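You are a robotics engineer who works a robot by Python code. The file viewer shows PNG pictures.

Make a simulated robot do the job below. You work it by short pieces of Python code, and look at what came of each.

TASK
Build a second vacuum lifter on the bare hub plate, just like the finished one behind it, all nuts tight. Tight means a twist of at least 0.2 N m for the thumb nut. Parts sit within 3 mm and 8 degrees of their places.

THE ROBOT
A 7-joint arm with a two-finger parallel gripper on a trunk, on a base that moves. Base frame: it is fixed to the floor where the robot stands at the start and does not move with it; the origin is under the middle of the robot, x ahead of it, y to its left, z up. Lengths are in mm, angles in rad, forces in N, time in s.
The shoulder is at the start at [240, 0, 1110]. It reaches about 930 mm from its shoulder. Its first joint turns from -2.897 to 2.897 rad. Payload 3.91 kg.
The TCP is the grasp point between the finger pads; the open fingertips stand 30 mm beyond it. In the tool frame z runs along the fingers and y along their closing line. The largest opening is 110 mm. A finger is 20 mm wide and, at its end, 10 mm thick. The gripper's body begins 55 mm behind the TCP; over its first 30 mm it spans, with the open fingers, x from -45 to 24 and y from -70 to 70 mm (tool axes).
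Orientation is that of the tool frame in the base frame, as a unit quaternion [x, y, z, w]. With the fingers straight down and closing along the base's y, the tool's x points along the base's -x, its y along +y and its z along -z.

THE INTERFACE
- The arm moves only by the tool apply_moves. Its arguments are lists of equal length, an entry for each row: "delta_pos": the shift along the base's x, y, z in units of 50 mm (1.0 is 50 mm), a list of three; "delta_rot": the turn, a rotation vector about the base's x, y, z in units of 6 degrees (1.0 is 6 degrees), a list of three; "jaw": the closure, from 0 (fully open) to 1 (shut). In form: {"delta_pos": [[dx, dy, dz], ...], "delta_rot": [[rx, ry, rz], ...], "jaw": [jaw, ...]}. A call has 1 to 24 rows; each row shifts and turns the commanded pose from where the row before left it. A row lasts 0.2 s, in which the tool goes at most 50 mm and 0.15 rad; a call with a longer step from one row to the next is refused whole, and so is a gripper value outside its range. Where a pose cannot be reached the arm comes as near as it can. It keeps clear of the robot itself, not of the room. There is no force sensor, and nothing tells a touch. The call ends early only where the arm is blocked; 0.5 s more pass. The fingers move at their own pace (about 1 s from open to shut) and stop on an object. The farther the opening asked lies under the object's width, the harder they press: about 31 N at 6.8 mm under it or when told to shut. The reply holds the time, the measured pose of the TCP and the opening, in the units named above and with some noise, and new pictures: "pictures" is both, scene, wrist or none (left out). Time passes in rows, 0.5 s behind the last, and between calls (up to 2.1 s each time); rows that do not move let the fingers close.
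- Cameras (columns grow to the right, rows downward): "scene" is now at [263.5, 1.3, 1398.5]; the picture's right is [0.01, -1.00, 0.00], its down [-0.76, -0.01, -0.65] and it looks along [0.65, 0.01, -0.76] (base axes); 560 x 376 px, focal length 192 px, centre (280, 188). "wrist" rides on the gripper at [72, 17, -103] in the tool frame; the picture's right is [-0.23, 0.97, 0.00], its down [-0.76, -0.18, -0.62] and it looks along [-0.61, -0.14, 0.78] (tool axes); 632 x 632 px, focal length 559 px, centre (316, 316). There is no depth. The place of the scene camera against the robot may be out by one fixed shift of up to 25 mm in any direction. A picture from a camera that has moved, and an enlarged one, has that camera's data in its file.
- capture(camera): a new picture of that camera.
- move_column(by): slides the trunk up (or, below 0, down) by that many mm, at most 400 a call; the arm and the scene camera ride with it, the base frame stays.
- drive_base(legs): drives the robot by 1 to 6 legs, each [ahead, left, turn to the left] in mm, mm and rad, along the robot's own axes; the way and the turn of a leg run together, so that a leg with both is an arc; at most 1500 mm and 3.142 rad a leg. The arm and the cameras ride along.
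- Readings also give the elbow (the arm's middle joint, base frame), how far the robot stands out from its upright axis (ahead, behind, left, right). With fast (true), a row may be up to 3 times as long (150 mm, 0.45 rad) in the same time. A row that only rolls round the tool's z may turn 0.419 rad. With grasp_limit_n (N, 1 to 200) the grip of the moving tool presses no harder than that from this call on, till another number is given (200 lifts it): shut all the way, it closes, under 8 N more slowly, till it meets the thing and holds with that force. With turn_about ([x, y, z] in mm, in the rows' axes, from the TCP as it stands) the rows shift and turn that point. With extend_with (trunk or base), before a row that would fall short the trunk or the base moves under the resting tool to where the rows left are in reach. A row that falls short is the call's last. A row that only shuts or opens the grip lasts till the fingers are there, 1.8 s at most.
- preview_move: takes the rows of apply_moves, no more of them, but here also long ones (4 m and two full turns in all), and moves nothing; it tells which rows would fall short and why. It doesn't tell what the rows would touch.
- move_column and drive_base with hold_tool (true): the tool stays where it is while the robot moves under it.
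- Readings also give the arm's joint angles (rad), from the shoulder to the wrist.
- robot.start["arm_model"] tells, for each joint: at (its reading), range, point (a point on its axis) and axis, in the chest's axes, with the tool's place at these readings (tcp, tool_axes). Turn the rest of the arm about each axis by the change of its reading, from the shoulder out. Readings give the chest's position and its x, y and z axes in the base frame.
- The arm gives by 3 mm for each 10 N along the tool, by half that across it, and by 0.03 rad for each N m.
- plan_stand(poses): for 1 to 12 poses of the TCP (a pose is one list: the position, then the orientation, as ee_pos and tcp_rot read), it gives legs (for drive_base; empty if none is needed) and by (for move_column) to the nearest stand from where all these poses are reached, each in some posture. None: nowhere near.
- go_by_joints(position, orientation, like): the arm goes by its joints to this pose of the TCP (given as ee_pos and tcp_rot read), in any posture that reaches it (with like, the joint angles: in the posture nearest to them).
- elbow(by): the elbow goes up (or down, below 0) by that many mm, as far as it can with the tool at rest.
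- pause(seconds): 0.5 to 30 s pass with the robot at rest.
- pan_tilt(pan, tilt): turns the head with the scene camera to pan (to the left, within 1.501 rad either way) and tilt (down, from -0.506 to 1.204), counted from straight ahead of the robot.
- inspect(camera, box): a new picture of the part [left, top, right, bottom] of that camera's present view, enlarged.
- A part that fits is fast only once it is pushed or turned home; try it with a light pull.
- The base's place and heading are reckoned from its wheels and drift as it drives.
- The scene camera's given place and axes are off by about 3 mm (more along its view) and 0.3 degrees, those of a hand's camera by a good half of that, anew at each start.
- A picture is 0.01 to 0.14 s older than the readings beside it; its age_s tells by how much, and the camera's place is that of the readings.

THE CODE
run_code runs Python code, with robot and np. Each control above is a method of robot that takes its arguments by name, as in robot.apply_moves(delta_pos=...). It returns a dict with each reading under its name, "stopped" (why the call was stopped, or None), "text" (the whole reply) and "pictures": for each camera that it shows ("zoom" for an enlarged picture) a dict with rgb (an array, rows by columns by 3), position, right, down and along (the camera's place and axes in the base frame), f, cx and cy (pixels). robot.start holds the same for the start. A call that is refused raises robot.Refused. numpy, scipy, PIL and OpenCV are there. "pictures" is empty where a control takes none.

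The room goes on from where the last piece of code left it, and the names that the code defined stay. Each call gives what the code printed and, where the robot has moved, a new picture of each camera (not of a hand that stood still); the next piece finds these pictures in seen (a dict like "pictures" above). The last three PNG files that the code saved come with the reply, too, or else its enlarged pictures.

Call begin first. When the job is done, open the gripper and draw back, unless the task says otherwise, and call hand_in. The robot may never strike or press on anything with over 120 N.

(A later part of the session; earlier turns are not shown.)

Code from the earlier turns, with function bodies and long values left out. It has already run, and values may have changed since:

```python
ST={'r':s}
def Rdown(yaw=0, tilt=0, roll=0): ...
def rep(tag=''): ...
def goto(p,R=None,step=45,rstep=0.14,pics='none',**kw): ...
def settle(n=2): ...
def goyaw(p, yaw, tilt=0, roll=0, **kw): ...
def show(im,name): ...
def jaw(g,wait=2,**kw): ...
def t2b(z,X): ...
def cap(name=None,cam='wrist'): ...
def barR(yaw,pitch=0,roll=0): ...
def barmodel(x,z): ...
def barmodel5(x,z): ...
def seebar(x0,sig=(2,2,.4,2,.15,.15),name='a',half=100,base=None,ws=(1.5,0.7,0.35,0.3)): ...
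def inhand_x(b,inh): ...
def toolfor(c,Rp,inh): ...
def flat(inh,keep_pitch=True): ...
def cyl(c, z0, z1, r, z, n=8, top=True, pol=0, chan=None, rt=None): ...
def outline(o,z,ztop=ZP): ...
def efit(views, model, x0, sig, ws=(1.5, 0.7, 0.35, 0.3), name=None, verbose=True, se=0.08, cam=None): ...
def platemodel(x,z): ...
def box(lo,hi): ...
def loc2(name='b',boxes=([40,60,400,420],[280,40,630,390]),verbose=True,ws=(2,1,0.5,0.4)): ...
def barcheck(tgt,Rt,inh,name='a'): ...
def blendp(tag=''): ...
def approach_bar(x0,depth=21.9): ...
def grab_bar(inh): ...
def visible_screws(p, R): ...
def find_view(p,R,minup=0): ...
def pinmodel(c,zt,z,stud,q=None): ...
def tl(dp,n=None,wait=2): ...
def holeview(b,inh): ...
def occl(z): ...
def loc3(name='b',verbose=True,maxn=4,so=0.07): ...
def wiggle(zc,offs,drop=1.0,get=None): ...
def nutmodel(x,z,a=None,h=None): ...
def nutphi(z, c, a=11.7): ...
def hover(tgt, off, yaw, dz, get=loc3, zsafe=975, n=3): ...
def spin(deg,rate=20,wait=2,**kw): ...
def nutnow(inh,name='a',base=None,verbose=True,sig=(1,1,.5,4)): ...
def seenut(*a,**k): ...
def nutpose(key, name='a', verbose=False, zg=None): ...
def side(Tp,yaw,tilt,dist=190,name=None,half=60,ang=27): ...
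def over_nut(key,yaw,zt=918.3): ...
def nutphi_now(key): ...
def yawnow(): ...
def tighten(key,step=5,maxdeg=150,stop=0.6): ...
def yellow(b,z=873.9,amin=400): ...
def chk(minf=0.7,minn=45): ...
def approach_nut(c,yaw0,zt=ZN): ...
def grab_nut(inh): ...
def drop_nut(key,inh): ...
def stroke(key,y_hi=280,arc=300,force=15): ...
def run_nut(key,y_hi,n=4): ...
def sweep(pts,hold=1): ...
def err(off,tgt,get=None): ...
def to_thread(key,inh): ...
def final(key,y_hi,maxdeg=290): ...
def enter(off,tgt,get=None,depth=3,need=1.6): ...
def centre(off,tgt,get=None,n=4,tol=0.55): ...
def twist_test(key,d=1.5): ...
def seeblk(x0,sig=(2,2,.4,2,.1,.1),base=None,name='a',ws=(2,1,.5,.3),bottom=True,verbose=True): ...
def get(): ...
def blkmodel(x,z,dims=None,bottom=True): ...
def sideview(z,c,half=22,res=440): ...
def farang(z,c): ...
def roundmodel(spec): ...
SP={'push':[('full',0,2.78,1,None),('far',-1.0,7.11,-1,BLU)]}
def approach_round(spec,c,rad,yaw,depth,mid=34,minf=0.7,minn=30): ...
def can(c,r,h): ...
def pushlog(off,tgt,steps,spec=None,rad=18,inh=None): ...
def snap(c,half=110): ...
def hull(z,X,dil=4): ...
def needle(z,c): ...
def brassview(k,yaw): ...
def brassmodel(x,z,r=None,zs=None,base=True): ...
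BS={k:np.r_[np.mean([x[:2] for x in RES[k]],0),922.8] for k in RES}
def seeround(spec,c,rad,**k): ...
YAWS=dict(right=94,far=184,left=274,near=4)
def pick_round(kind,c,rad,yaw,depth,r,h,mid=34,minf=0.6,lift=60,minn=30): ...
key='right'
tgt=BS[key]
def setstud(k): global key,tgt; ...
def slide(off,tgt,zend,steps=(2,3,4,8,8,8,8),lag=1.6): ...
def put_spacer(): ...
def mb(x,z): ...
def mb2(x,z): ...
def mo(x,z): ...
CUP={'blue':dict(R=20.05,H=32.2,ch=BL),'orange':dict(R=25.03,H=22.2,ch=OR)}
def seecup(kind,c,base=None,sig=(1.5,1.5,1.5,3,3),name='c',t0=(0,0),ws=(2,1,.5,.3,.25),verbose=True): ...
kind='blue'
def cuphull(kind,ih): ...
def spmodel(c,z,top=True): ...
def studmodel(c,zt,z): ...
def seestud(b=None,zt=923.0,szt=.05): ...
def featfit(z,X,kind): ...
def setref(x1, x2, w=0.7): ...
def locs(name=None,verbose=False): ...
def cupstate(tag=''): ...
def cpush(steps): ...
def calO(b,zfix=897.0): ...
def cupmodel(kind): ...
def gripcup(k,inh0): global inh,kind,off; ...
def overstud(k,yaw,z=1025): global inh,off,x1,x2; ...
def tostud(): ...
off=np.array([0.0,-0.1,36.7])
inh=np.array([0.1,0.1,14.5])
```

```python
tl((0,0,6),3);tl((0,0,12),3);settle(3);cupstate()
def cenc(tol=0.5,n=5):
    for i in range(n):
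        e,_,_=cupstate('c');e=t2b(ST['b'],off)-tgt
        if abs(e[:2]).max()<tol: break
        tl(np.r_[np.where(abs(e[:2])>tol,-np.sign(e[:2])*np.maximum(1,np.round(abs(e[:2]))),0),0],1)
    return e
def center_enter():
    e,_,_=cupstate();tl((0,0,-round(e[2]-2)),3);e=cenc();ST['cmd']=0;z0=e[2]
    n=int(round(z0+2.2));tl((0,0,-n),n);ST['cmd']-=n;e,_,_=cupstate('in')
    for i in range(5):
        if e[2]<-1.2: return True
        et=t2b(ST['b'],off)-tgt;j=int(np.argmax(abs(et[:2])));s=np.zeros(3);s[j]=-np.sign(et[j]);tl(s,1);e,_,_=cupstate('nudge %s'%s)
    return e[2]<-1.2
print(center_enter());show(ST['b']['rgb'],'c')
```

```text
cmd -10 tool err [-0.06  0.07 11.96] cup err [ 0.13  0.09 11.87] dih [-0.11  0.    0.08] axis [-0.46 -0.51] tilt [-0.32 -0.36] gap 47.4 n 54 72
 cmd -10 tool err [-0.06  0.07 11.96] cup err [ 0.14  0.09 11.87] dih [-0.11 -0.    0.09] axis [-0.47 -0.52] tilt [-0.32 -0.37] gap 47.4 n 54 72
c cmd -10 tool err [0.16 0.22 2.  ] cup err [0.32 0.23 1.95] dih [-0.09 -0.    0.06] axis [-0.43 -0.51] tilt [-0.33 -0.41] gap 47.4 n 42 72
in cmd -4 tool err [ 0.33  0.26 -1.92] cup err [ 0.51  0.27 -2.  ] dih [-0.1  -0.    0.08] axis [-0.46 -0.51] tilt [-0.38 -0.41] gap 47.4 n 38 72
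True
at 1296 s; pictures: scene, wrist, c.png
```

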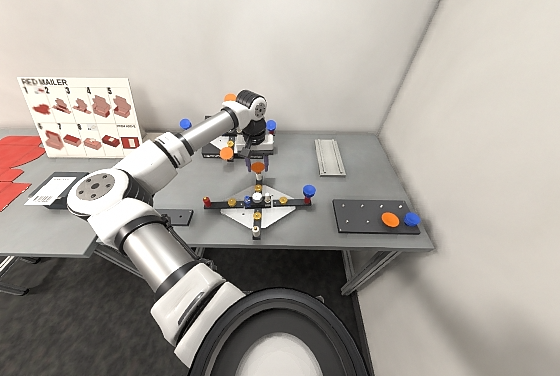

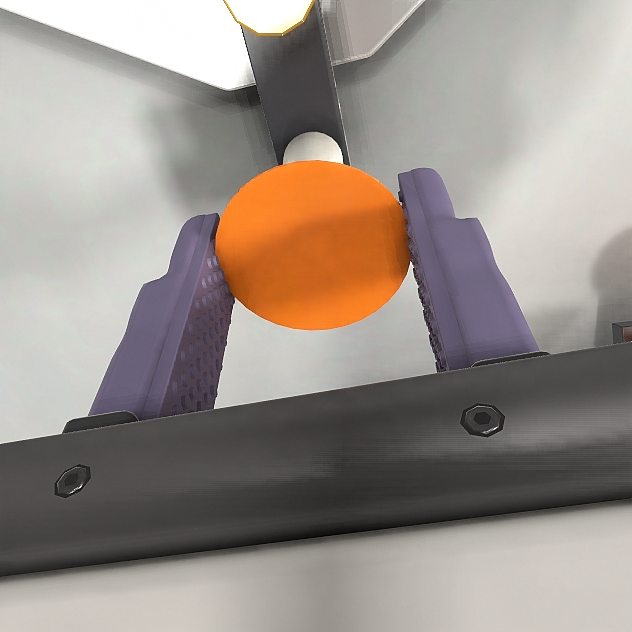

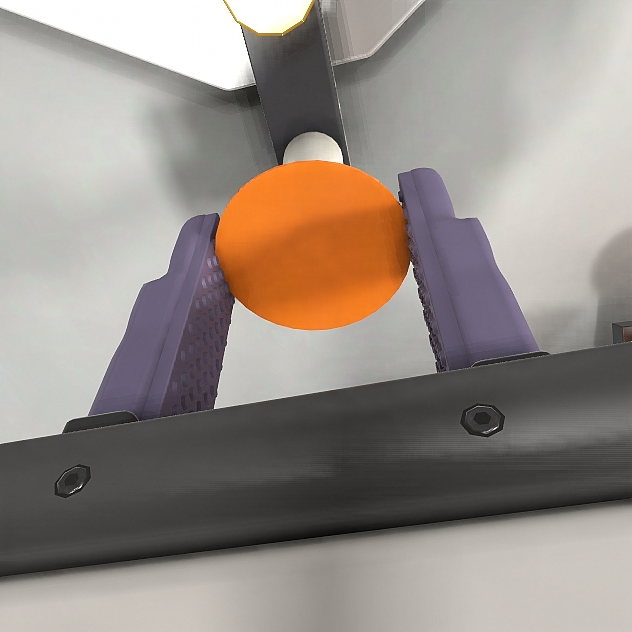

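```python
cpush([-2,-2,-1,-1,-1,-1,-2,-2]);print('pull');cpush([4,2,1]);show(ST['b']['rgb'],'c')
```

```text
cmd -6 tool err [ 0.41  0.19 -4.22] cup err [ 0.56  0.2  -4.26] dih [-0.08 -0.    0.04] axis [-0.42 -0.51] tilt [-0.35 -0.36] gap 47.4 n 36 72
 cmd -8 tool err [ 0.29  0.18 -5.98] cup err [ 0.46  0.19 -6.04] dih [-0.09 -0.    0.06] axis [-0.44 -0.5 ] tilt [-0.36 -0.42] gap 47.4 n 36 72
 cmd -9 tool err [ 0.4   0.15 -7.29] cup err [ 0.58  0.16 -7.36] dih [-0.1  -0.    0.07] axis [-0.46 -0.51] tilt [-0.39 -0.43] gap 47.4 n 36 72
 cmd -10 tool err [ 0.29  0.13 -8.01] cup err [ 0.46  0.14 -8.07] dih [-0.09 -0.    0.07] axis [-0.46 -0.52] tilt [-0.37 -0.41] gap 47.4 n 36 72
 cmd -11 tool err [ 0.59  0.06 -7.99] cup err [ 0.79  0.07 -8.09] dih [-0.11 -0.02  0.1 ] axis [-0.49 -0.48] tilt [-0.06 -0.48] gap 47.4 n 36 73
 cmd -12 tool err [ 0.6   0.05 -7.97] cup err [ 0.79  0.06 -8.06] dih [-0.11 -0.02  0.09] axis [-0.45 -0.49] tilt [-0.03 -0.49] gap 47.4 n 36 73
 cmd -14 tool err [ 0.51  0.06 -7.7 ] cup err [ 0.7   0.07 -7.8 ] dih [-0.12 -0.02  0.1 ] axis [-0.44 -0.49] tilt [-0.04 -0.47] gap 47.4 n 36 73
 cmd -16 tool err [ 0.52  0.07 -7.67] cup err [ 0.68  0.08 -7.76] dih [-0.11 -0.02  0.09] axis [-0.4  -0.47] tilt [-0.04 -0.46] gap 47.4 n 36 73
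pull
 cmd -12 tool err [ 0.77  0.05 -8.29] cup err [ 0.93  0.06 -8.38] dih [-0.11 -0.02  0.09] axis [-0.4  -0.47] tilt [-0.06 -0.45] gap 47.4 n 36 73
 cmd -10 tool err [ 0.7   0.05 -8.12] cup err [ 0.88  0.06 -8.23] dih [-0.12 -0.02  0.11] axis [-0.41 -0.47] tilt [-0.06 -0.45] gap 47.4 n 36 73
 cmd -9 tool err [ 0.58  0.07 -7.87] cup err [ 0.75  0.08 -7.95] dih [-0.11 -0.02  0.09] axis [-0.41 -0.47] tilt [-0.07 -0.48] gap 47.4 n 36 73
at 1303 s; pictures: scene, wrist, c.png
```

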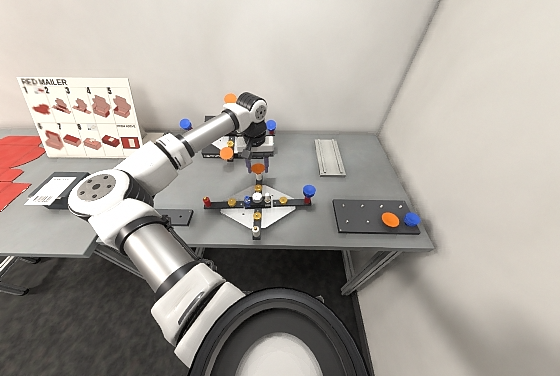

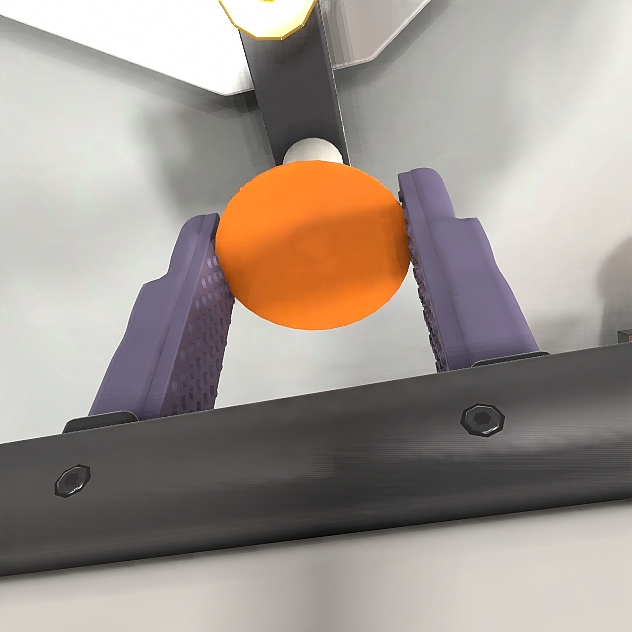

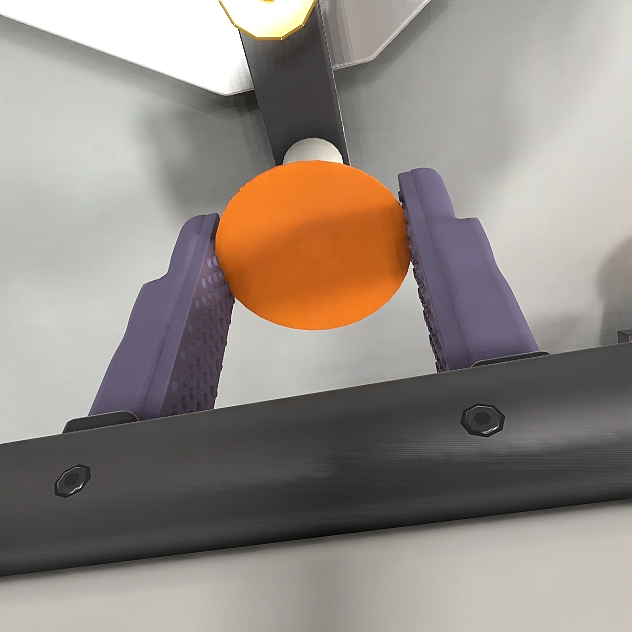

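```python
def lightpull(F=2.5,up=(2,2)):
    print('gap',jaw(0,4,grasp_limit_n=F));cupstate('soft')
    for d in up:
        tl((0,0,d),d);ST['cmd']+=d
        b=locs();c=np.r_[tgt[:2],914.6+CUP[kind]['H']];x,ih,dn=seecup(kind,c,b,name='c',sig=(1,1,2,2,2),ws=(2.5,1.2,.5,.3,.25));print('   rim z',x[2],'seat',c[2],'dih',ih-inh,'gap',b['gap'])
    return x[2]-c[2]
cpush([-1]);print(lightpull())
```

```text
cmd -10 tool err [ 0.67  0.05 -8.1 ] cup err [ 0.84  0.06 -8.18] dih [-0.11 -0.02  0.09] axis [-0.42 -0.47] tilt [-0.05 -0.45] gap 47.4 n 36 73
gap 49.1
soft cmd -10 tool err [ 0.45 -0.05 -7.6 ] cup err [ 0.68  0.06 -7.68] dih [-0.22 -0.05  0.07] axis [-0.3  -0.16] tilt [ 0.03 -0.56] gap 49.1 n 36 75
cup [751.16  85.98 937.8    0.07  -0.46] inl 74/78 in tool [-0.1   0.07 14.59] axis deg [-0.45 -0.04] bottom [-0.27  0.06 36.79]
   rim z 937.8033787127214 seat 936.8000000000001 dih [-0.2  -0.03  0.09] gap 49.1
cup [751.19  86.03 937.63  -0.05  -0.54] inl 76/80 in tool [ 0.19 -0.03 17.02] axis deg [-0.53 -0.08] bottom [-0.01 -0.06 39.22]
   rim z 937.6273895175734 seat 936.8000000000001 dih [ 0.09 -0.13  2.52] gap 49.2
0.8273895175733514
at 1307 s; pictures: scene, wrist, c.png
```

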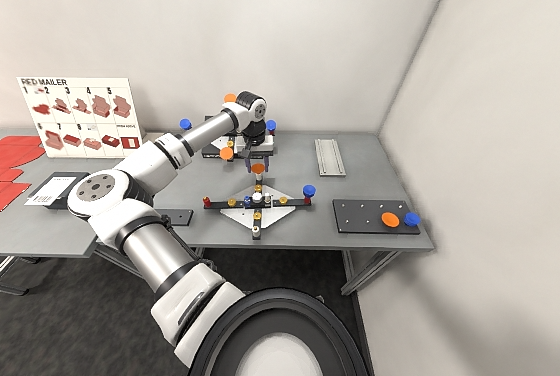

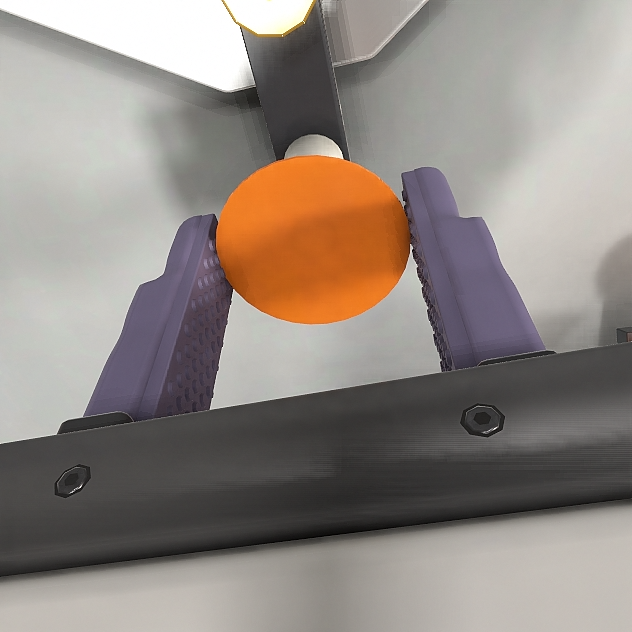

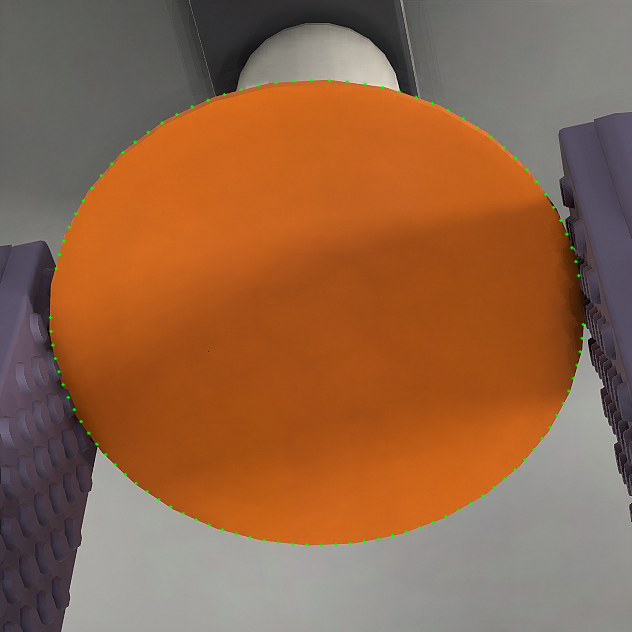

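```python
print(jaw(62,3,grasp_limit_n=200));b=cap();seecup(kind,np.r_[tgt[:2],937.2],b,name=None);tl((0,0,70));ST['held']=[]
setstud('right');YAWS['right']=94;kind='blue'
goyaw([tgt[0],tgt[1],1025],94,step=30);jaw(54,2)
c=np.r_[tgt[:2],946.9];goto(c+[0,0,55],Rdown(94),step=25);settle();rep()
inh=approach_round(SP['blue'],c,25,94,10,mid=36,minf=0.6,minn=25)
b=cap();x,ih0,dn0=seecup('blue',t2b(b,inh),b,name='a')
```

```text
62.2
cup [750.36  85.04 936.83   0.1   -0.35] inl 100/100 in tool [-0.6  -0.67 18.7 ] axis deg [-0.37  0.08] bottom [-0.74 -0.63 40.9 ]
 t 1315.0 p [ 648.8  -85.8 1002. ] ypr [93.97  0.16  0.17] gap 54.0 q [-0.86  1.87  1.48  2.06  1.26  1.51  0.3 ] elb [489.9, 237.3, 1217.9]
part [647.37 -86.16 946.84] inl 36/40 in tool [-0.07  0.65 55.35]
part [647.5  -86.22 946.82] inl 39/40 in tool [ 0.06 -0.11 36.71]
part [647.51 -86.16 946.71] inl 39/40 in tool [ 0.01 -0.12 36.82]
part [647.51 -86.16 946.71] inl 39/40 in tool [ 0.01 -0.13 36.82]
part [647.2  -86.59 946.22] inl 40/40 in tool [ 0.1  -0.07  9.58]
fine: left [ 0.06 -0.11  0.42] [ 0.08 -0.13  0.06] after 1
cup [647.23 -86.48 946.     0.19   0.08] inl 126/126 in tool [-0.02 -0.12  9.8 ] axis deg [-0.27 -0.06] bottom [-0.17 -0.15 42.  ]
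at 1317 s; pictures: scene, wrist, a.png
```

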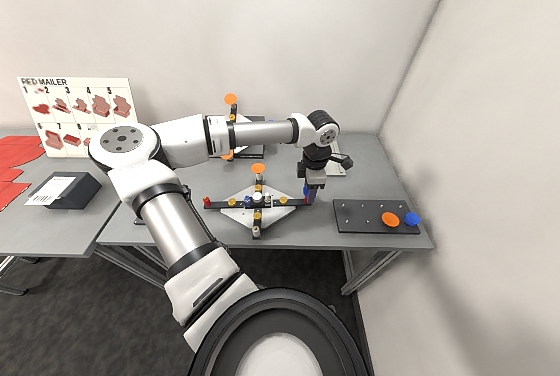

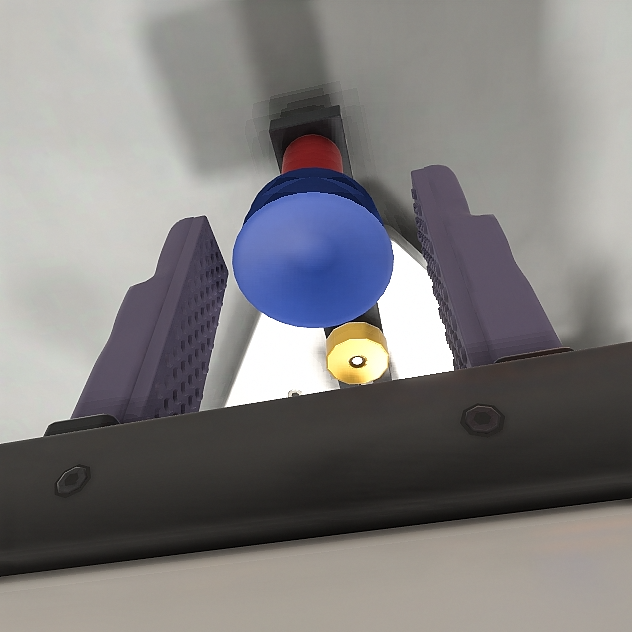

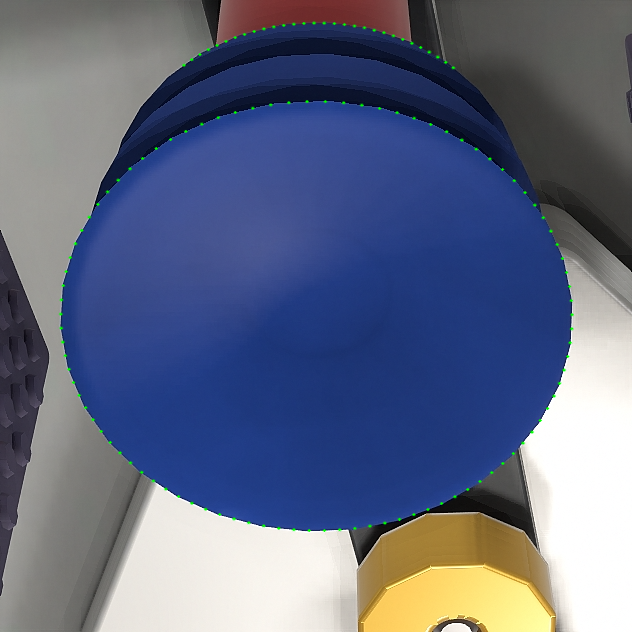

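```python
ST['spc']=np.array(BS[key][:2]);inh=ih0;off=ih0+dn0*32.2;ST['held']=[cuphull(kind,inh)];ST['cmd']=0
print(jaw(0,6,grasp_limit_n=2));print(lightpull(2,(2,2)))
```

```text
39.2
gap 39.2
soft cmd 0 tool err [-0.37  0.27 -8.42] cup err [-0.44  0.08 -8.55] dih [-0.04  0.16  0.13] axis [ 0.13 -0.2 ] tilt [ 0.22 -0.1 ] gap 39.2 n 44 99
cup [647.42 -85.84 947.68   0.24  -0.11] inl 98/98 in tool [-0.05  0.05  9.92] axis deg [ 0.07 -0.22] bottom [-0.01 -0.07 42.12]
   rim z 947.6759429055301 seat 946.8000000000001 dih [-0.04  0.17  0.12] gap 39.2
cup [647.36 -85.92 949.84   0.26  -0.15] inl 98/98 in tool [-0.06  0.05  9.91] axis deg [ 0.05 -0.25] bottom [-0.03 -0.08 42.11]
   rim z 949.8440371703897 seat 946.8000000000001 dih [-0.04  0.17  0.11] gap 39.2
3.044037170389629
at 1324 s; pictures: scene, wrist, c.png
```

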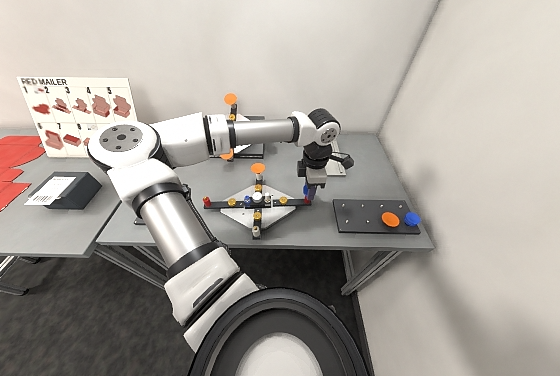

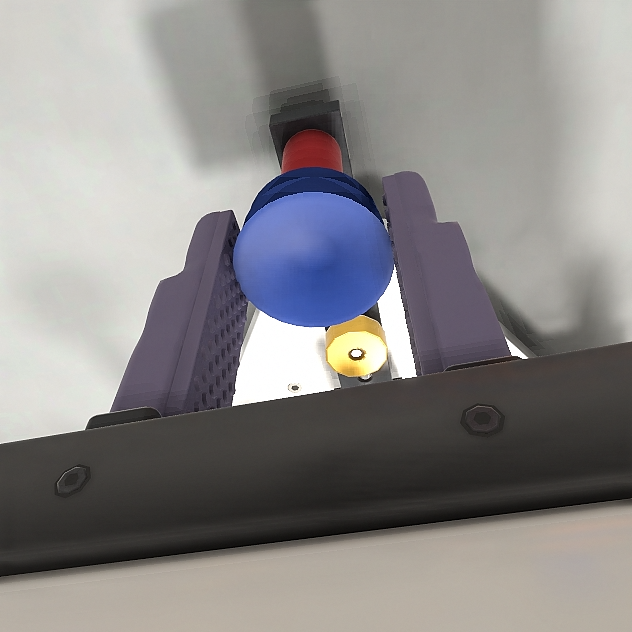

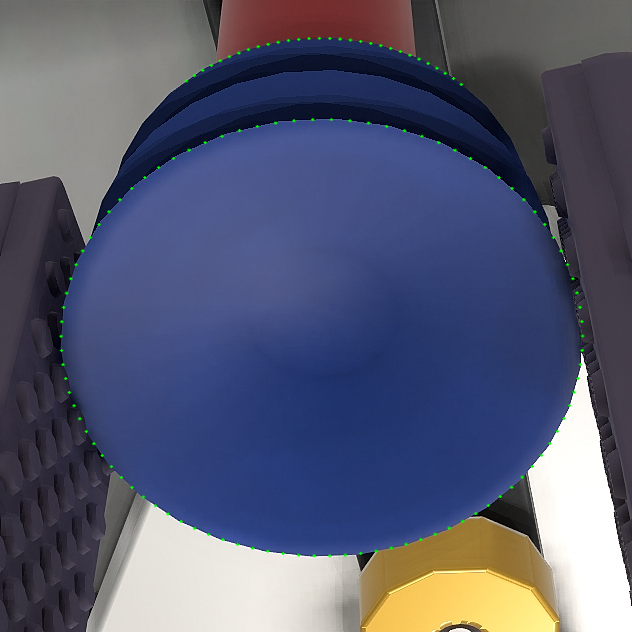

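```python
print(jaw(0,4,grasp_limit_n=200));tl((0,0,6),3);tl((0,0,12),3);settle(3)
b=cap();x,ih,dn=seecup(kind,t2b(b,inh),b,name=None);inh=ih;off=ih+dn*32.2;ST['held']=[cuphull(kind,inh)]
ok=center_enter();print(ok)
def seatcup(over=(1,1,2,2)):
    e,_,_=cupstate();n=int(round(e[2]+8.2))
    st=[]
    while n>0: s=2 if n>3 else 1;st.append(-s);n-=s
    cpush(st);print('press');cpush([-o for o in over]);print('ease');cpush([sum(over)])
if ok: seatcup()
show(ST['b']['rgb'],'c')
```

```text
38.1
cup [647.32 -86.32 968.29   0.27  -0.15] inl 95/96 in tool [-0.05  0.05  9.92] axis deg [ 0.06 -0.26] bottom [-0.02 -0.09 42.12]
 cmd 4 tool err [-0.59  0.14 13.29] cup err [-0.6   0.14 13.29] dih [-0.    0.    0.01] axis [ 0.06 -0.26] tilt [ 0.27 -0.15] gap 38.1 n 61 95
c cmd 4 tool err [-0.82 -0.03  2.61] cup err [-0.84 -0.05  2.63] dih [ 0.01  0.01 -0.03] axis [ 0.06 -0.24] tilt [ 0.25 -0.13] gap 38.1 n 56 95
c cmd 4 tool err [0.24 0.21 1.99] cup err [0.24 0.2  2.01] dih [ 0.01  0.01 -0.02] axis [ 0.06 -0.25] tilt [ 0.22 -0.19] gap 38.1 n 57 95
in cmd -4 tool err [ 0.08  0.34 -2.78] cup err [ 0.05  0.34 -2.78] dih [ 0.  0. -0.] axis [ 0.05 -0.22] tilt [ 0.25 -0.12] gap 38.1 n 52 96
True
 cmd -4 tool err [ 0.08  0.34 -2.78] cup err [ 0.05  0.33 -2.78] dih [ 0.01  0.01 -0.01] axis [ 0.06 -0.22] tilt [ 0.25 -0.12] gap 38.1 n 52 96
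 cmd -6 tool err [ 0.14  0.54 -4.44] cup err [ 0.11  0.53 -4.43] dih [ 0.01  0.   -0.01] axis [ 0.06 -0.22] tilt [ 0.24 -0.06] gap 38.1 n 50 96
 cmd -7 tool err [ 0.24  0.68 -5.31] cup err [ 0.2   0.66 -5.29] dih [ 0.01  0.03 -0.03] axis [ 0.07 -0.23] tilt [0.2  0.09] gap 38.1 n 48 95
 cmd -8 tool err [ 0.15  0.49 -5.81] cup err [ 0.11  0.51 -5.82] dih [-0.    0.01  0.01] axis [ 0.03 -0.21] tilt [ 0.27 -0.05] gap 38.1 n 48 96
 cmd -9 tool err [ 0.1   0.31 -6.37] cup err [ 0.07  0.33 -6.38] dih [-0.    0.    0.01] axis [ 0.02 -0.21] tilt [ 0.24 -0.08] gap 38.1 n 48 96
press
 cmd -10 tool err [ 0.08  0.26 -7.59] cup err [ 0.06  0.27 -7.58] dih [ 0.    0.01 -0.01] axis [ 0.03 -0.24] tilt [ 0.29 -0.09] gap 38.1 n 46 95
 cmd -11 tool err [ 0.04  0.22 -8.57] cup err [ 0.01  0.24 -8.57] dih [0. 0. 0.] axis [ 0.02 -0.21] tilt [ 0.31 -0.11] gap 38.1 n 44 95
 cmd -13 tool err [-0.23  0.08 -7.93] cup err [-0.26  0.1  -7.95] dih [-0.01  0.    0.02] axis [ 0.03 -0.22] tilt [ 0.25 -0.03] gap 38.1 n 45 95
 cmd -15 tool err [-0.16  0.16 -8.14] cup err [-0.21  0.18 -8.14] dih [-0.    0.02  0.01] axis [ 0.04 -0.21] tilt [0.25 0.1 ] gap 38.1 n 45 96
ease
 cmd -9 tool err [-0.27  0.12 -7.8 ] cup err [-0.31  0.1  -7.79] dih [ 0.    0.02 -0.01] axis [ 0.09 -0.22] tilt [0.17 0.12] gap 38.1 n 44 95
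at 1337 s; pictures: scene, wrist, c.png
```

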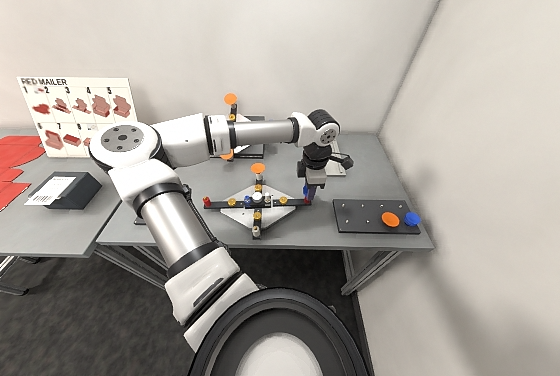

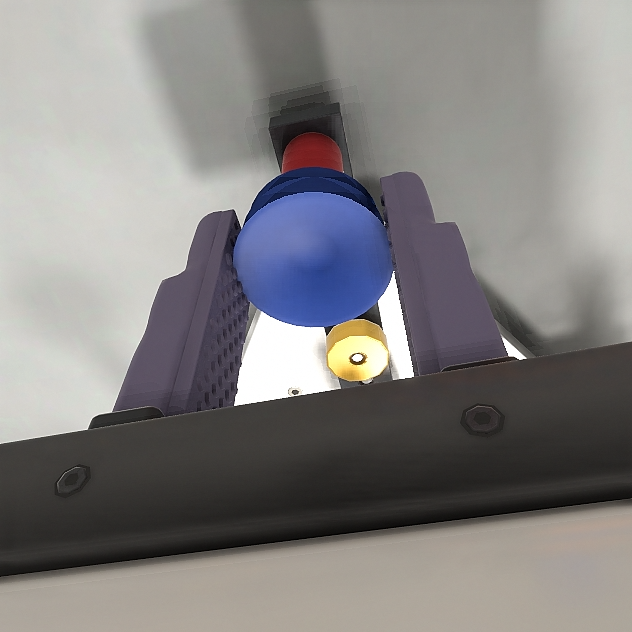

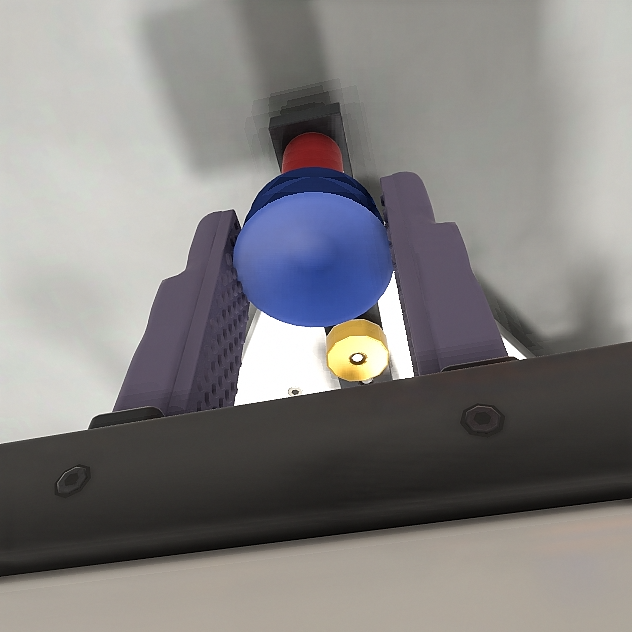

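```python
cpush([-1]);r=lightpull(2,(2,2,2));print(r)
```

```text
cmd -10 tool err [-0.26  0.15 -7.87] cup err [-0.3   0.13 -7.87] dih [-0.    0.01  0.01] axis [ 0.09 -0.21] tilt [0.18 0.05] gap 38.1 n 45 96
gap 38.7
soft cmd -10 tool err [-0.05  0.16 -7.84] cup err [-0.31  0.15 -7.96] dih [-0.01  0.02  0.13] axis [0.05 0.18] tilt [0.23 0.12] gap 38.7 n 45 98
cup [647.7  -85.99 947.31   0.23   0.11] inl 97/98 in tool [-0.04  0.06 10.42] axis deg [0.11 0.09] bottom [ 0.02  0.11 42.62]
   rim z 947.314641072183 seat 946.8000000000001 dih [0.01 0.01 0.5 ] gap 39.0
cup [647.7  -85.97 947.28   0.2    0.11] inl 99/99 in tool [-0.08  0.09 13.35] axis deg [0.12 0.07] bottom [-0.01  0.13 45.55]
   rim z 947.2814439778804 seat 946.8000000000001 dih [-0.03  0.03  3.43] gap 39.1
cup [647.67 -85.89 947.16   0.18   0.07] inl 100/100 in tool [-0.09  0.08 14.65] axis deg [0.11 0.06] bottom [-0.03  0.11 46.85]
   rim z 947.1581763195023 seat 946.8000000000001 dih [-0.04  0.03  4.73] gap 39.1
0.35817631950226314
at 1342 s; pictures: scene, wrist, c.png
```

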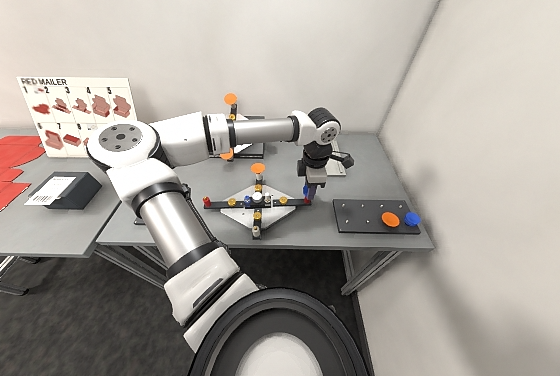

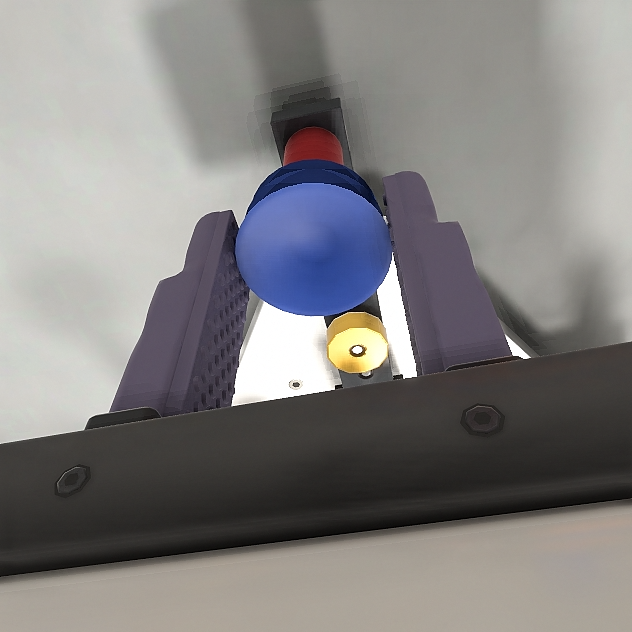

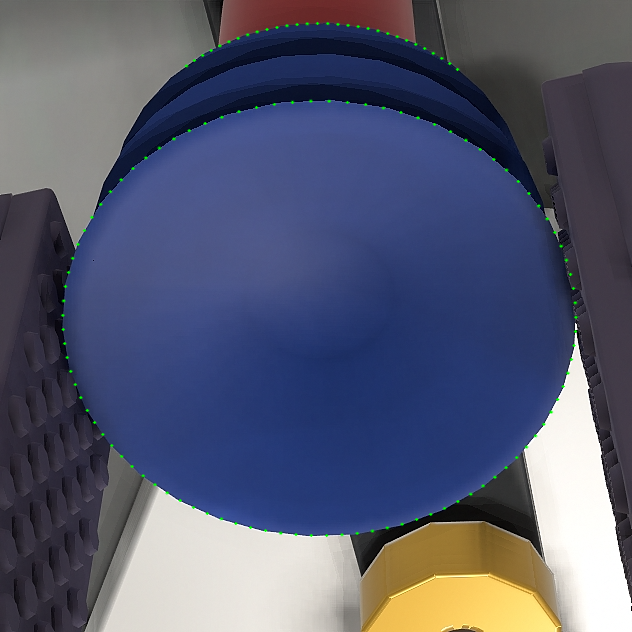

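```python
print(jaw(62,3,grasp_limit_n=200));tl((0,0,70));ST['held']=[]
goyaw([620,-170,1030],245,step=30);rep()
O2=np.array([575.4,-337.3,897.1]);goyaw([O2[0],O2[1],1010],245,step=30);rep()
goto(O2+[0,0,58],Rdown(245),step=25);settle();rep()
inh=approach_round(SP['orange'],O2,30,245,14,mid=38,minf=0.6,minn=25)
gripcup('orange',inh)
```

```text
62.1
 t 1350.0 p [ 620.9 -171.2 1030.4] ypr [-114.91    0.25    0.03] gap 62.1 q [-0.66  1.92  1.44  2.04  1.2   1.53 -2.54] elb [525.6, 175.9, 1238.2]
 t 1351.6 p [ 574.5 -336.7 1011.5] ypr [-115.07    0.06   -0.1 ] gap 62.1 q [-0.18  1.94  1.56  1.86  1.22  1.48 -2.8 ] elb [578.0, 25.2, 1237.2]
 t 1353.1 p [ 575.6 -336.6  953.6] ypr [-115.07   -0.22    0.13] gap 62.1 q [-0.16  1.86  1.65  1.89  1.32  1.41 -2.83] elb [584.6, 20.5, 1208.2]
part [ 575.15 -335.73  897.13] inl 71/72 in tool [ 0.75 -0.23 56.38]
part [ 574.75 -335.52  897.23] inl 69/72 in tool [-0.03  1.03 37.48]
part [ 574.81 -335.45  897.41] inl 72/72 in tool [ 0.06  1.05 37.28]
part [ 575.19 -336.16  897.2 ] inl 72/72 in tool [-0.61 -0.45 37.39]
part [ 575.19 -336.16  897.2 ] inl 72/72 in tool [-0.61 -0.45 37.38]
part [ 575.54 -335.5   897.86] inl 71/72 in tool [ 0.11  0.72 14.37]
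part [ 575.44 -335.5   897.95] inl 72/72 in tool [-0.42 -0.2  14.5 ]
fine: left [-0.35 -0.34 -0.5 ] [0.19 0.02 0.11] after 2
cup [ 575.37 -335.56  897.78   -0.29    0.02] inl 99/100 in tool [-0.51 -0.23 14.67] axis deg [-0.1 -0. ] bottom [-0.55 -0.23 36.87]
gap 47.7
cup [ 575.69 -335.47  897.64   -0.42   -0.25] inl 75/75 in tool [-0.46  0.1  14.47] axis deg [-0.14  0.32] bottom [-0.52  0.22 36.67]
cup [ 574.91 -335.72  899.91   -0.42   -0.25] inl 75/75 in tool [-0.46  0.1  14.47] axis deg [-0.13  0.32] bottom [-0.51  0.22 36.67]
cup [ 576.27 -336.61  912.47   -0.41   -0.28] inl 74/75 in tool [-0.45  0.1  14.45] axis deg [-0.11  0.31] bottom [-0.49  0.23 36.65]
cup [ 576.15 -336.05  991.78   -0.66   -0.28] inl 74/75 in tool [-0.62  0.11 14.78] axis deg [-0.29  0.43] bottom [-0.73  0.27 36.98]
 t 1362.3 p [ 577.8 -334.5 1006.2] ypr [-115.07   -0.22    0.13] gap 47.7 q [-0.18  1.93  1.57  1.86  1.23  1.47 -2.8 ] elb [576.3, 25.3, 1235.8]
at 1362 s; pictures: scene, wrist, a.png, c.png
```

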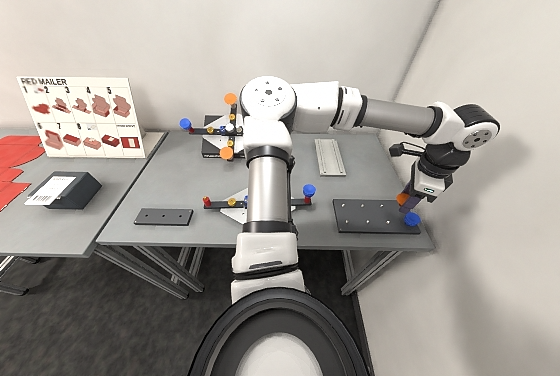

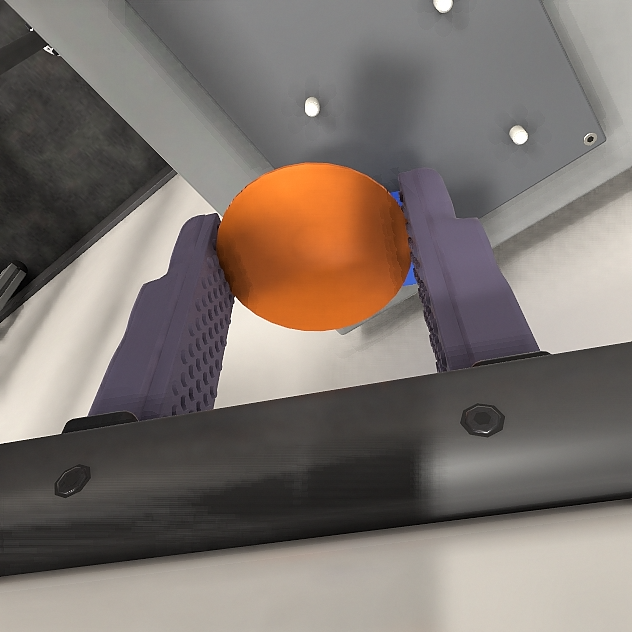

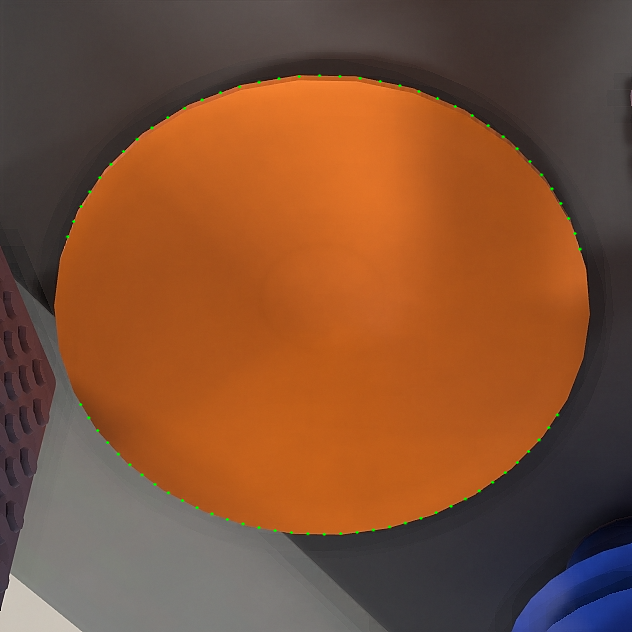

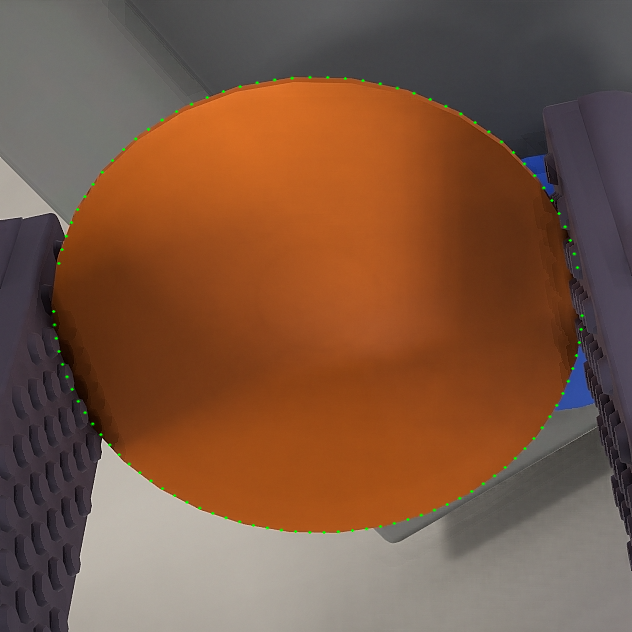

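```python
goto([580,-330,1025],step=20);goyaw([590,-150,1025],245,step=25)
overstud('near',184)
```

```text
t 1368.6 p [ 524.6   73.2 1023.5] ypr [-175.64   -0.11   -0.  ] gap 47.7 q [-1.48  1.68  1.21  2.43  1.22  1.72 -1.07] elb [303.6, 351.2, 1164.9]
cup [ 523.59   72.98 1009.46   -0.22    0.21] inl 74/75 in tool [-0.4   0.1  14.42] axis deg [-0.11  0.27] bottom [-0.45  0.21 36.62]
fit [524.55  71.96] n 100 inl 88 med 0.039
fit [524.09  71.84 922.6 ] n 44 inl 42 med 0.010
spacer-stud [0.47 0.12]
at 1369 s; pictures: scene, wrist, c.png, a.png
```

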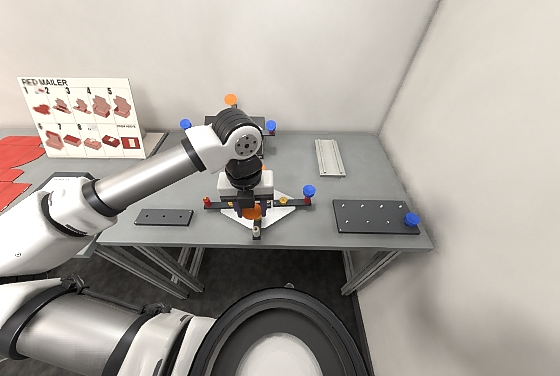

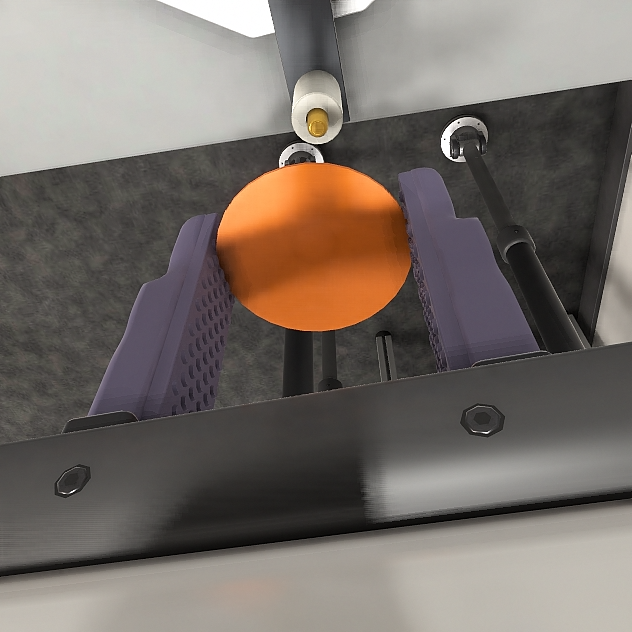

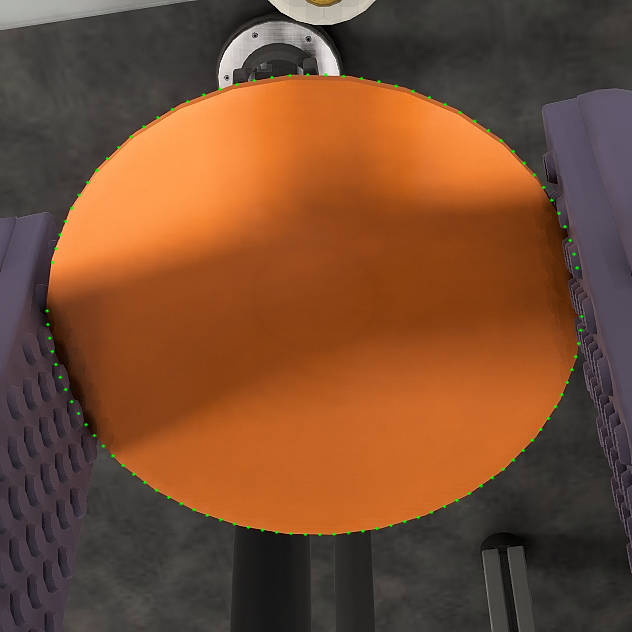

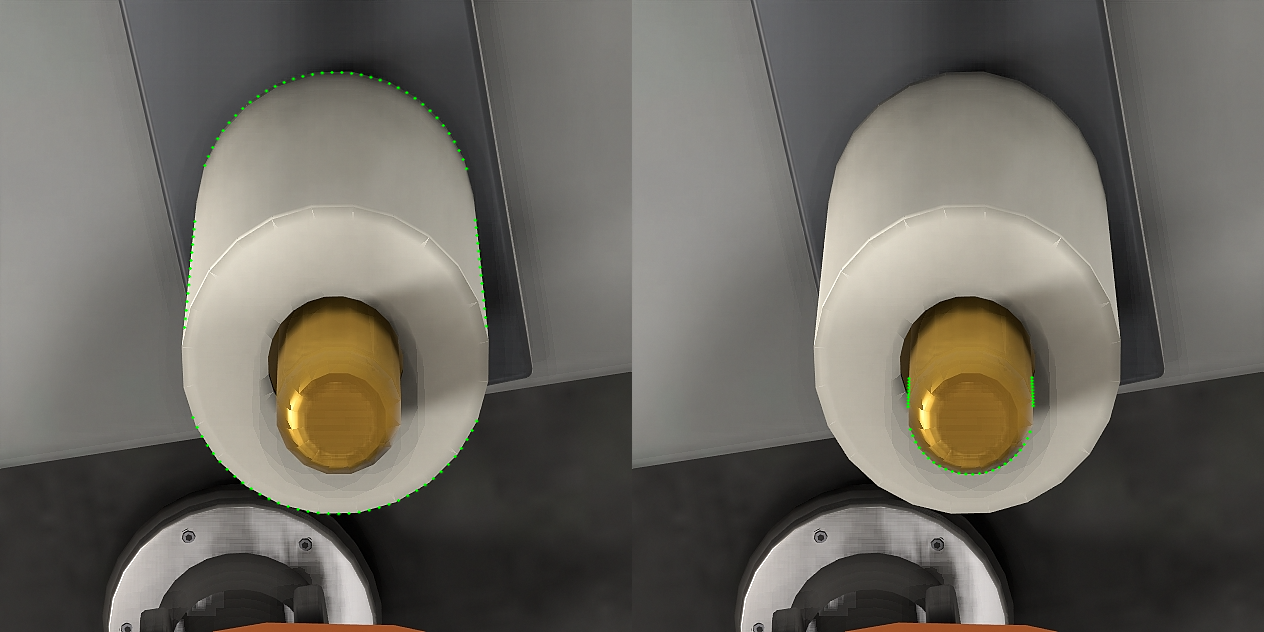

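```python
tostud();ok=center_enter();print(ok)
if ok: seatcup(over=(1,1,2,2))
show(ST['b']['rgb'],'c')
```

```text
corr [0.13 0.83] 57 64
corr [0.4  0.05] 39 44
corr [0.02 0.91] 43 47
corr [-0.05  1.14] 44 49
corr [-0.36  0.23] 41 46
fine: left [-0.42  0.43 -0.64] [-0.07 -0.1  -0.27] after 4
[ 0.36 -0.39  4.64]
 cmd 0 tool err [ 0.36 -0.39  4.64] cup err [ 0.4  -0.39  4.66] dih [ 0.01  0.   -0.03] axis [-0.04  0.28] tilt [-0.21  0.12] gap 47.7 n 41 75
 cmd 0 tool err [ 0.36 -0.39  4.64] cup err [ 0.39 -0.39  4.66] dih [ 0.01  0.   -0.02] axis [-0.06  0.28] tilt [-0.21  0.13] gap 47.7 n 41 74
c cmd 0 tool err [ 0.48 -0.27  2.27] cup err [ 0.51 -0.27  2.29] dih [ 0.01  0.   -0.03] axis [-0.05  0.28] tilt [-0.23  0.13] gap 47.7 n 38 75
in cmd -4 tool err [-0.01 -0.26 -1.9 ] cup err [ 0.02 -0.26 -1.88] dih [ 0.   -0.   -0.02] axis [-0.05  0.29] tilt [-0.28  0.17] gap 47.7 n 33 75
True
 cmd -4 tool err [-0.01 -0.26 -1.9 ] cup err [ 0.02 -0.26 -1.89] dih [ 0.    0.   -0.02] axis [-0.05  0.28] tilt [-0.26  0.17] gap 47.7 n 33 75
 cmd -6 tool err [-0.03 -0.26 -3.92] cup err [-0.02 -0.26 -3.91] dih [-0.   -0.   -0.01] axis [-0.06  0.29] tilt [-0.23  0.14] gap 47.7 n 31 75
 cmd -8 tool err [ 0.2  -0.28 -5.45] cup err [ 0.22 -0.28 -5.43] dih [ 0.   -0.   -0.01] axis [-0.06  0.29] tilt [-0.2  0.1] gap 47.7 n 31 75
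 cmd -9 tool err [-0.04 -0.16 -7.77] cup err [-0.04 -0.16 -7.78] dih [-0.01 -0.    0.01] axis [-0.09  0.28] tilt [-0.23  0.17] gap 47.7 n 32 75
 cmd -10 tool err [-0.41  0.05 -7.99] cup err [-0.4   0.05 -7.98] dih [-0. -0. -0.] axis [-0.09  0.28] tilt [-0.15  0.23] gap 47.7 n 32 75
press
 cmd -11 tool err [-0.41  0.05 -8.  ] cup err [-0.38  0.05 -7.97] dih [ 0.01  0.01 -0.03] axis [-0.08  0.26] tilt [-0.11  0.17] gap 47.7 n 32 74
 cmd -12 tool err [-0.41  0.05 -8.04] cup err [-0.4   0.05 -8.02] dih [ 0.01  0.   -0.02] axis [-0.11  0.26] tilt [-0.11  0.2 ] gap 47.7 n 31 74
 cmd -14 tool err [-0.35  0.05 -7.9 ] cup err [-0.35  0.05 -7.88] dih [ 0.01  0.   -0.02] axis [-0.13  0.27] tilt [-0.13  0.15] gap 47.7 n 31 74
 cmd -16 tool err [-0.32  0.05 -7.88] cup err [-0.32  0.04 -7.85] dih [ 0.01  0.01 -0.03] axis [-0.15  0.27] tilt [-0.12  0.16] gap 47.7 n 31 74
ease
 cmd -10 tool err [-0.39  0.04 -7.99] cup err [-0.41  0.04 -7.96] dih [ 0.01  0.   -0.02] axis [-0.18  0.27] tilt [-0.11  0.19] gap 47.7 n 32 74
at 1382 s; pictures: scene, wrist, a.png, c.png
```

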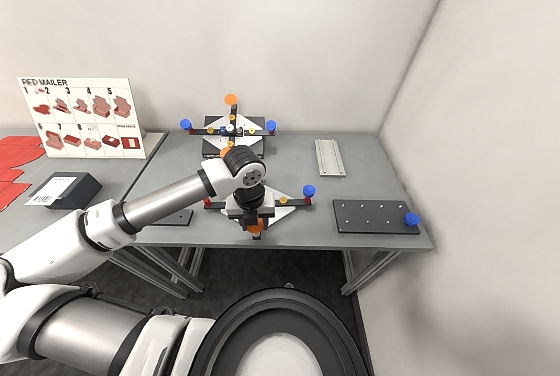

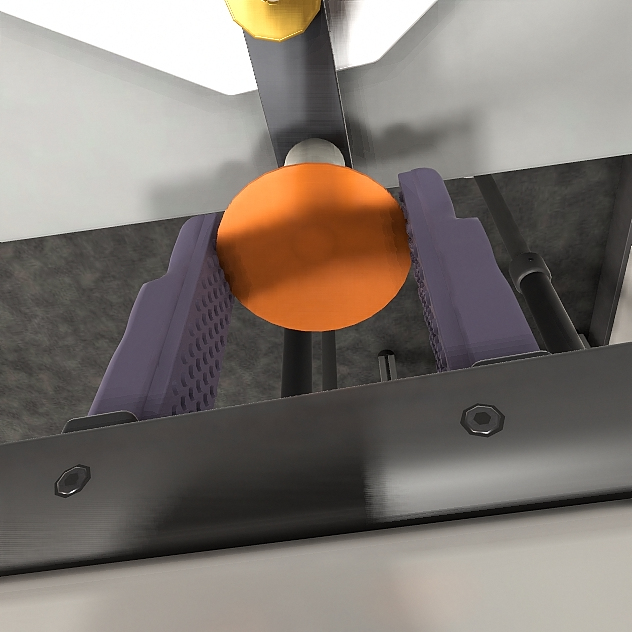

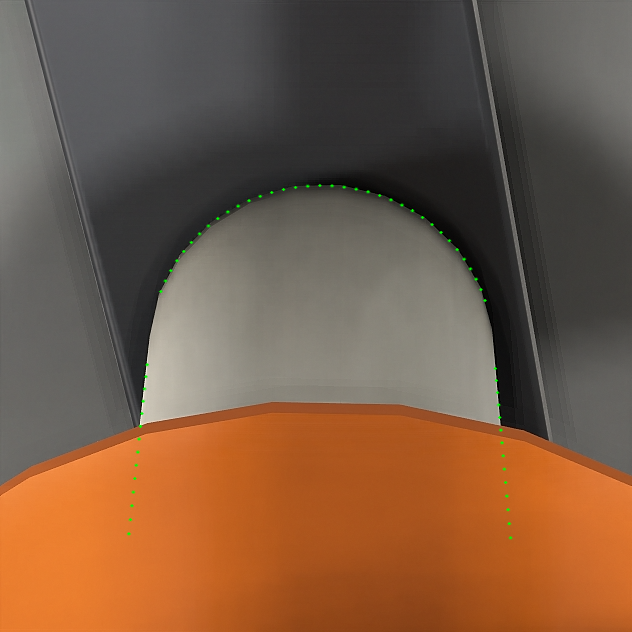

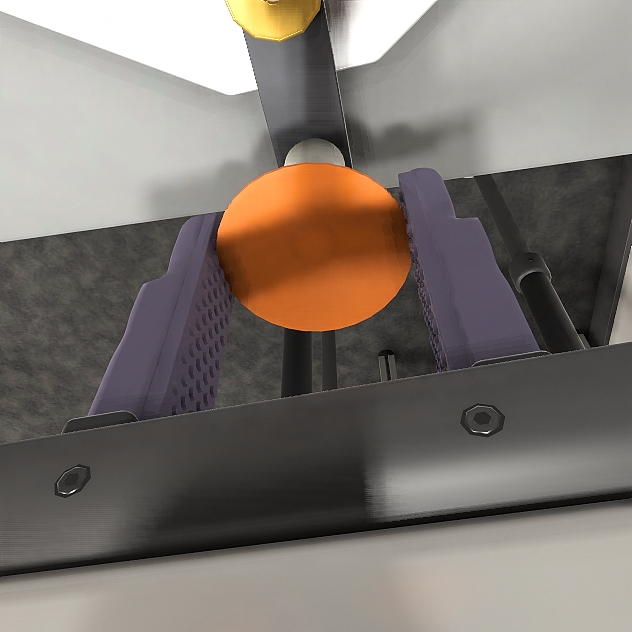

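```python
r=lightpull(1.6,(2,2,2));print(r)
```

```text
gap 49.2
soft cmd -10 tool err [-0.17 -0.08 -7.65] cup err [-0.26  0.02 -7.53] dih [-0.05  0.   -0.12] axis [-0.18 -0.01] tilt [-0.11  0.19] gap 49.2 n 32 78
cup [524.45  73.12 937.51  -0.07   0.24] inl 78/79 in tool [-0.46  0.11 14.3 ] axis deg [-0.19 -0.02] bottom [-0.54  0.1  36.5 ]
   rim z 937.5086516741073 seat 936.8000000000001 dih [-0.06  0.   -0.12] gap 49.2
cup [524.28  73.15 937.09  -0.09   0.26] inl 79/81 in tool [-0.54  0.09 16.6 ] axis deg [-0.2  -0.03] bottom [-0.62  0.08 38.8 ]
   rim z 937.0918556517298 seat 936.8000000000001 dih [-0.14 -0.01  2.18] gap 49.3
cup [524.44  73.15 937.43  -0.12   0.28] inl 80/82 in tool [-0.59  0.08 18.35] axis deg [-0.2   0.01] bottom [-0.66  0.08 40.55]
   rim z 937.42555630278 seat 936.8000000000001 dih [-0.18 -0.02  3.92] gap 49.3
0.6255563027799553
at 1386 s; pictures: scene, wrist, c.png
```

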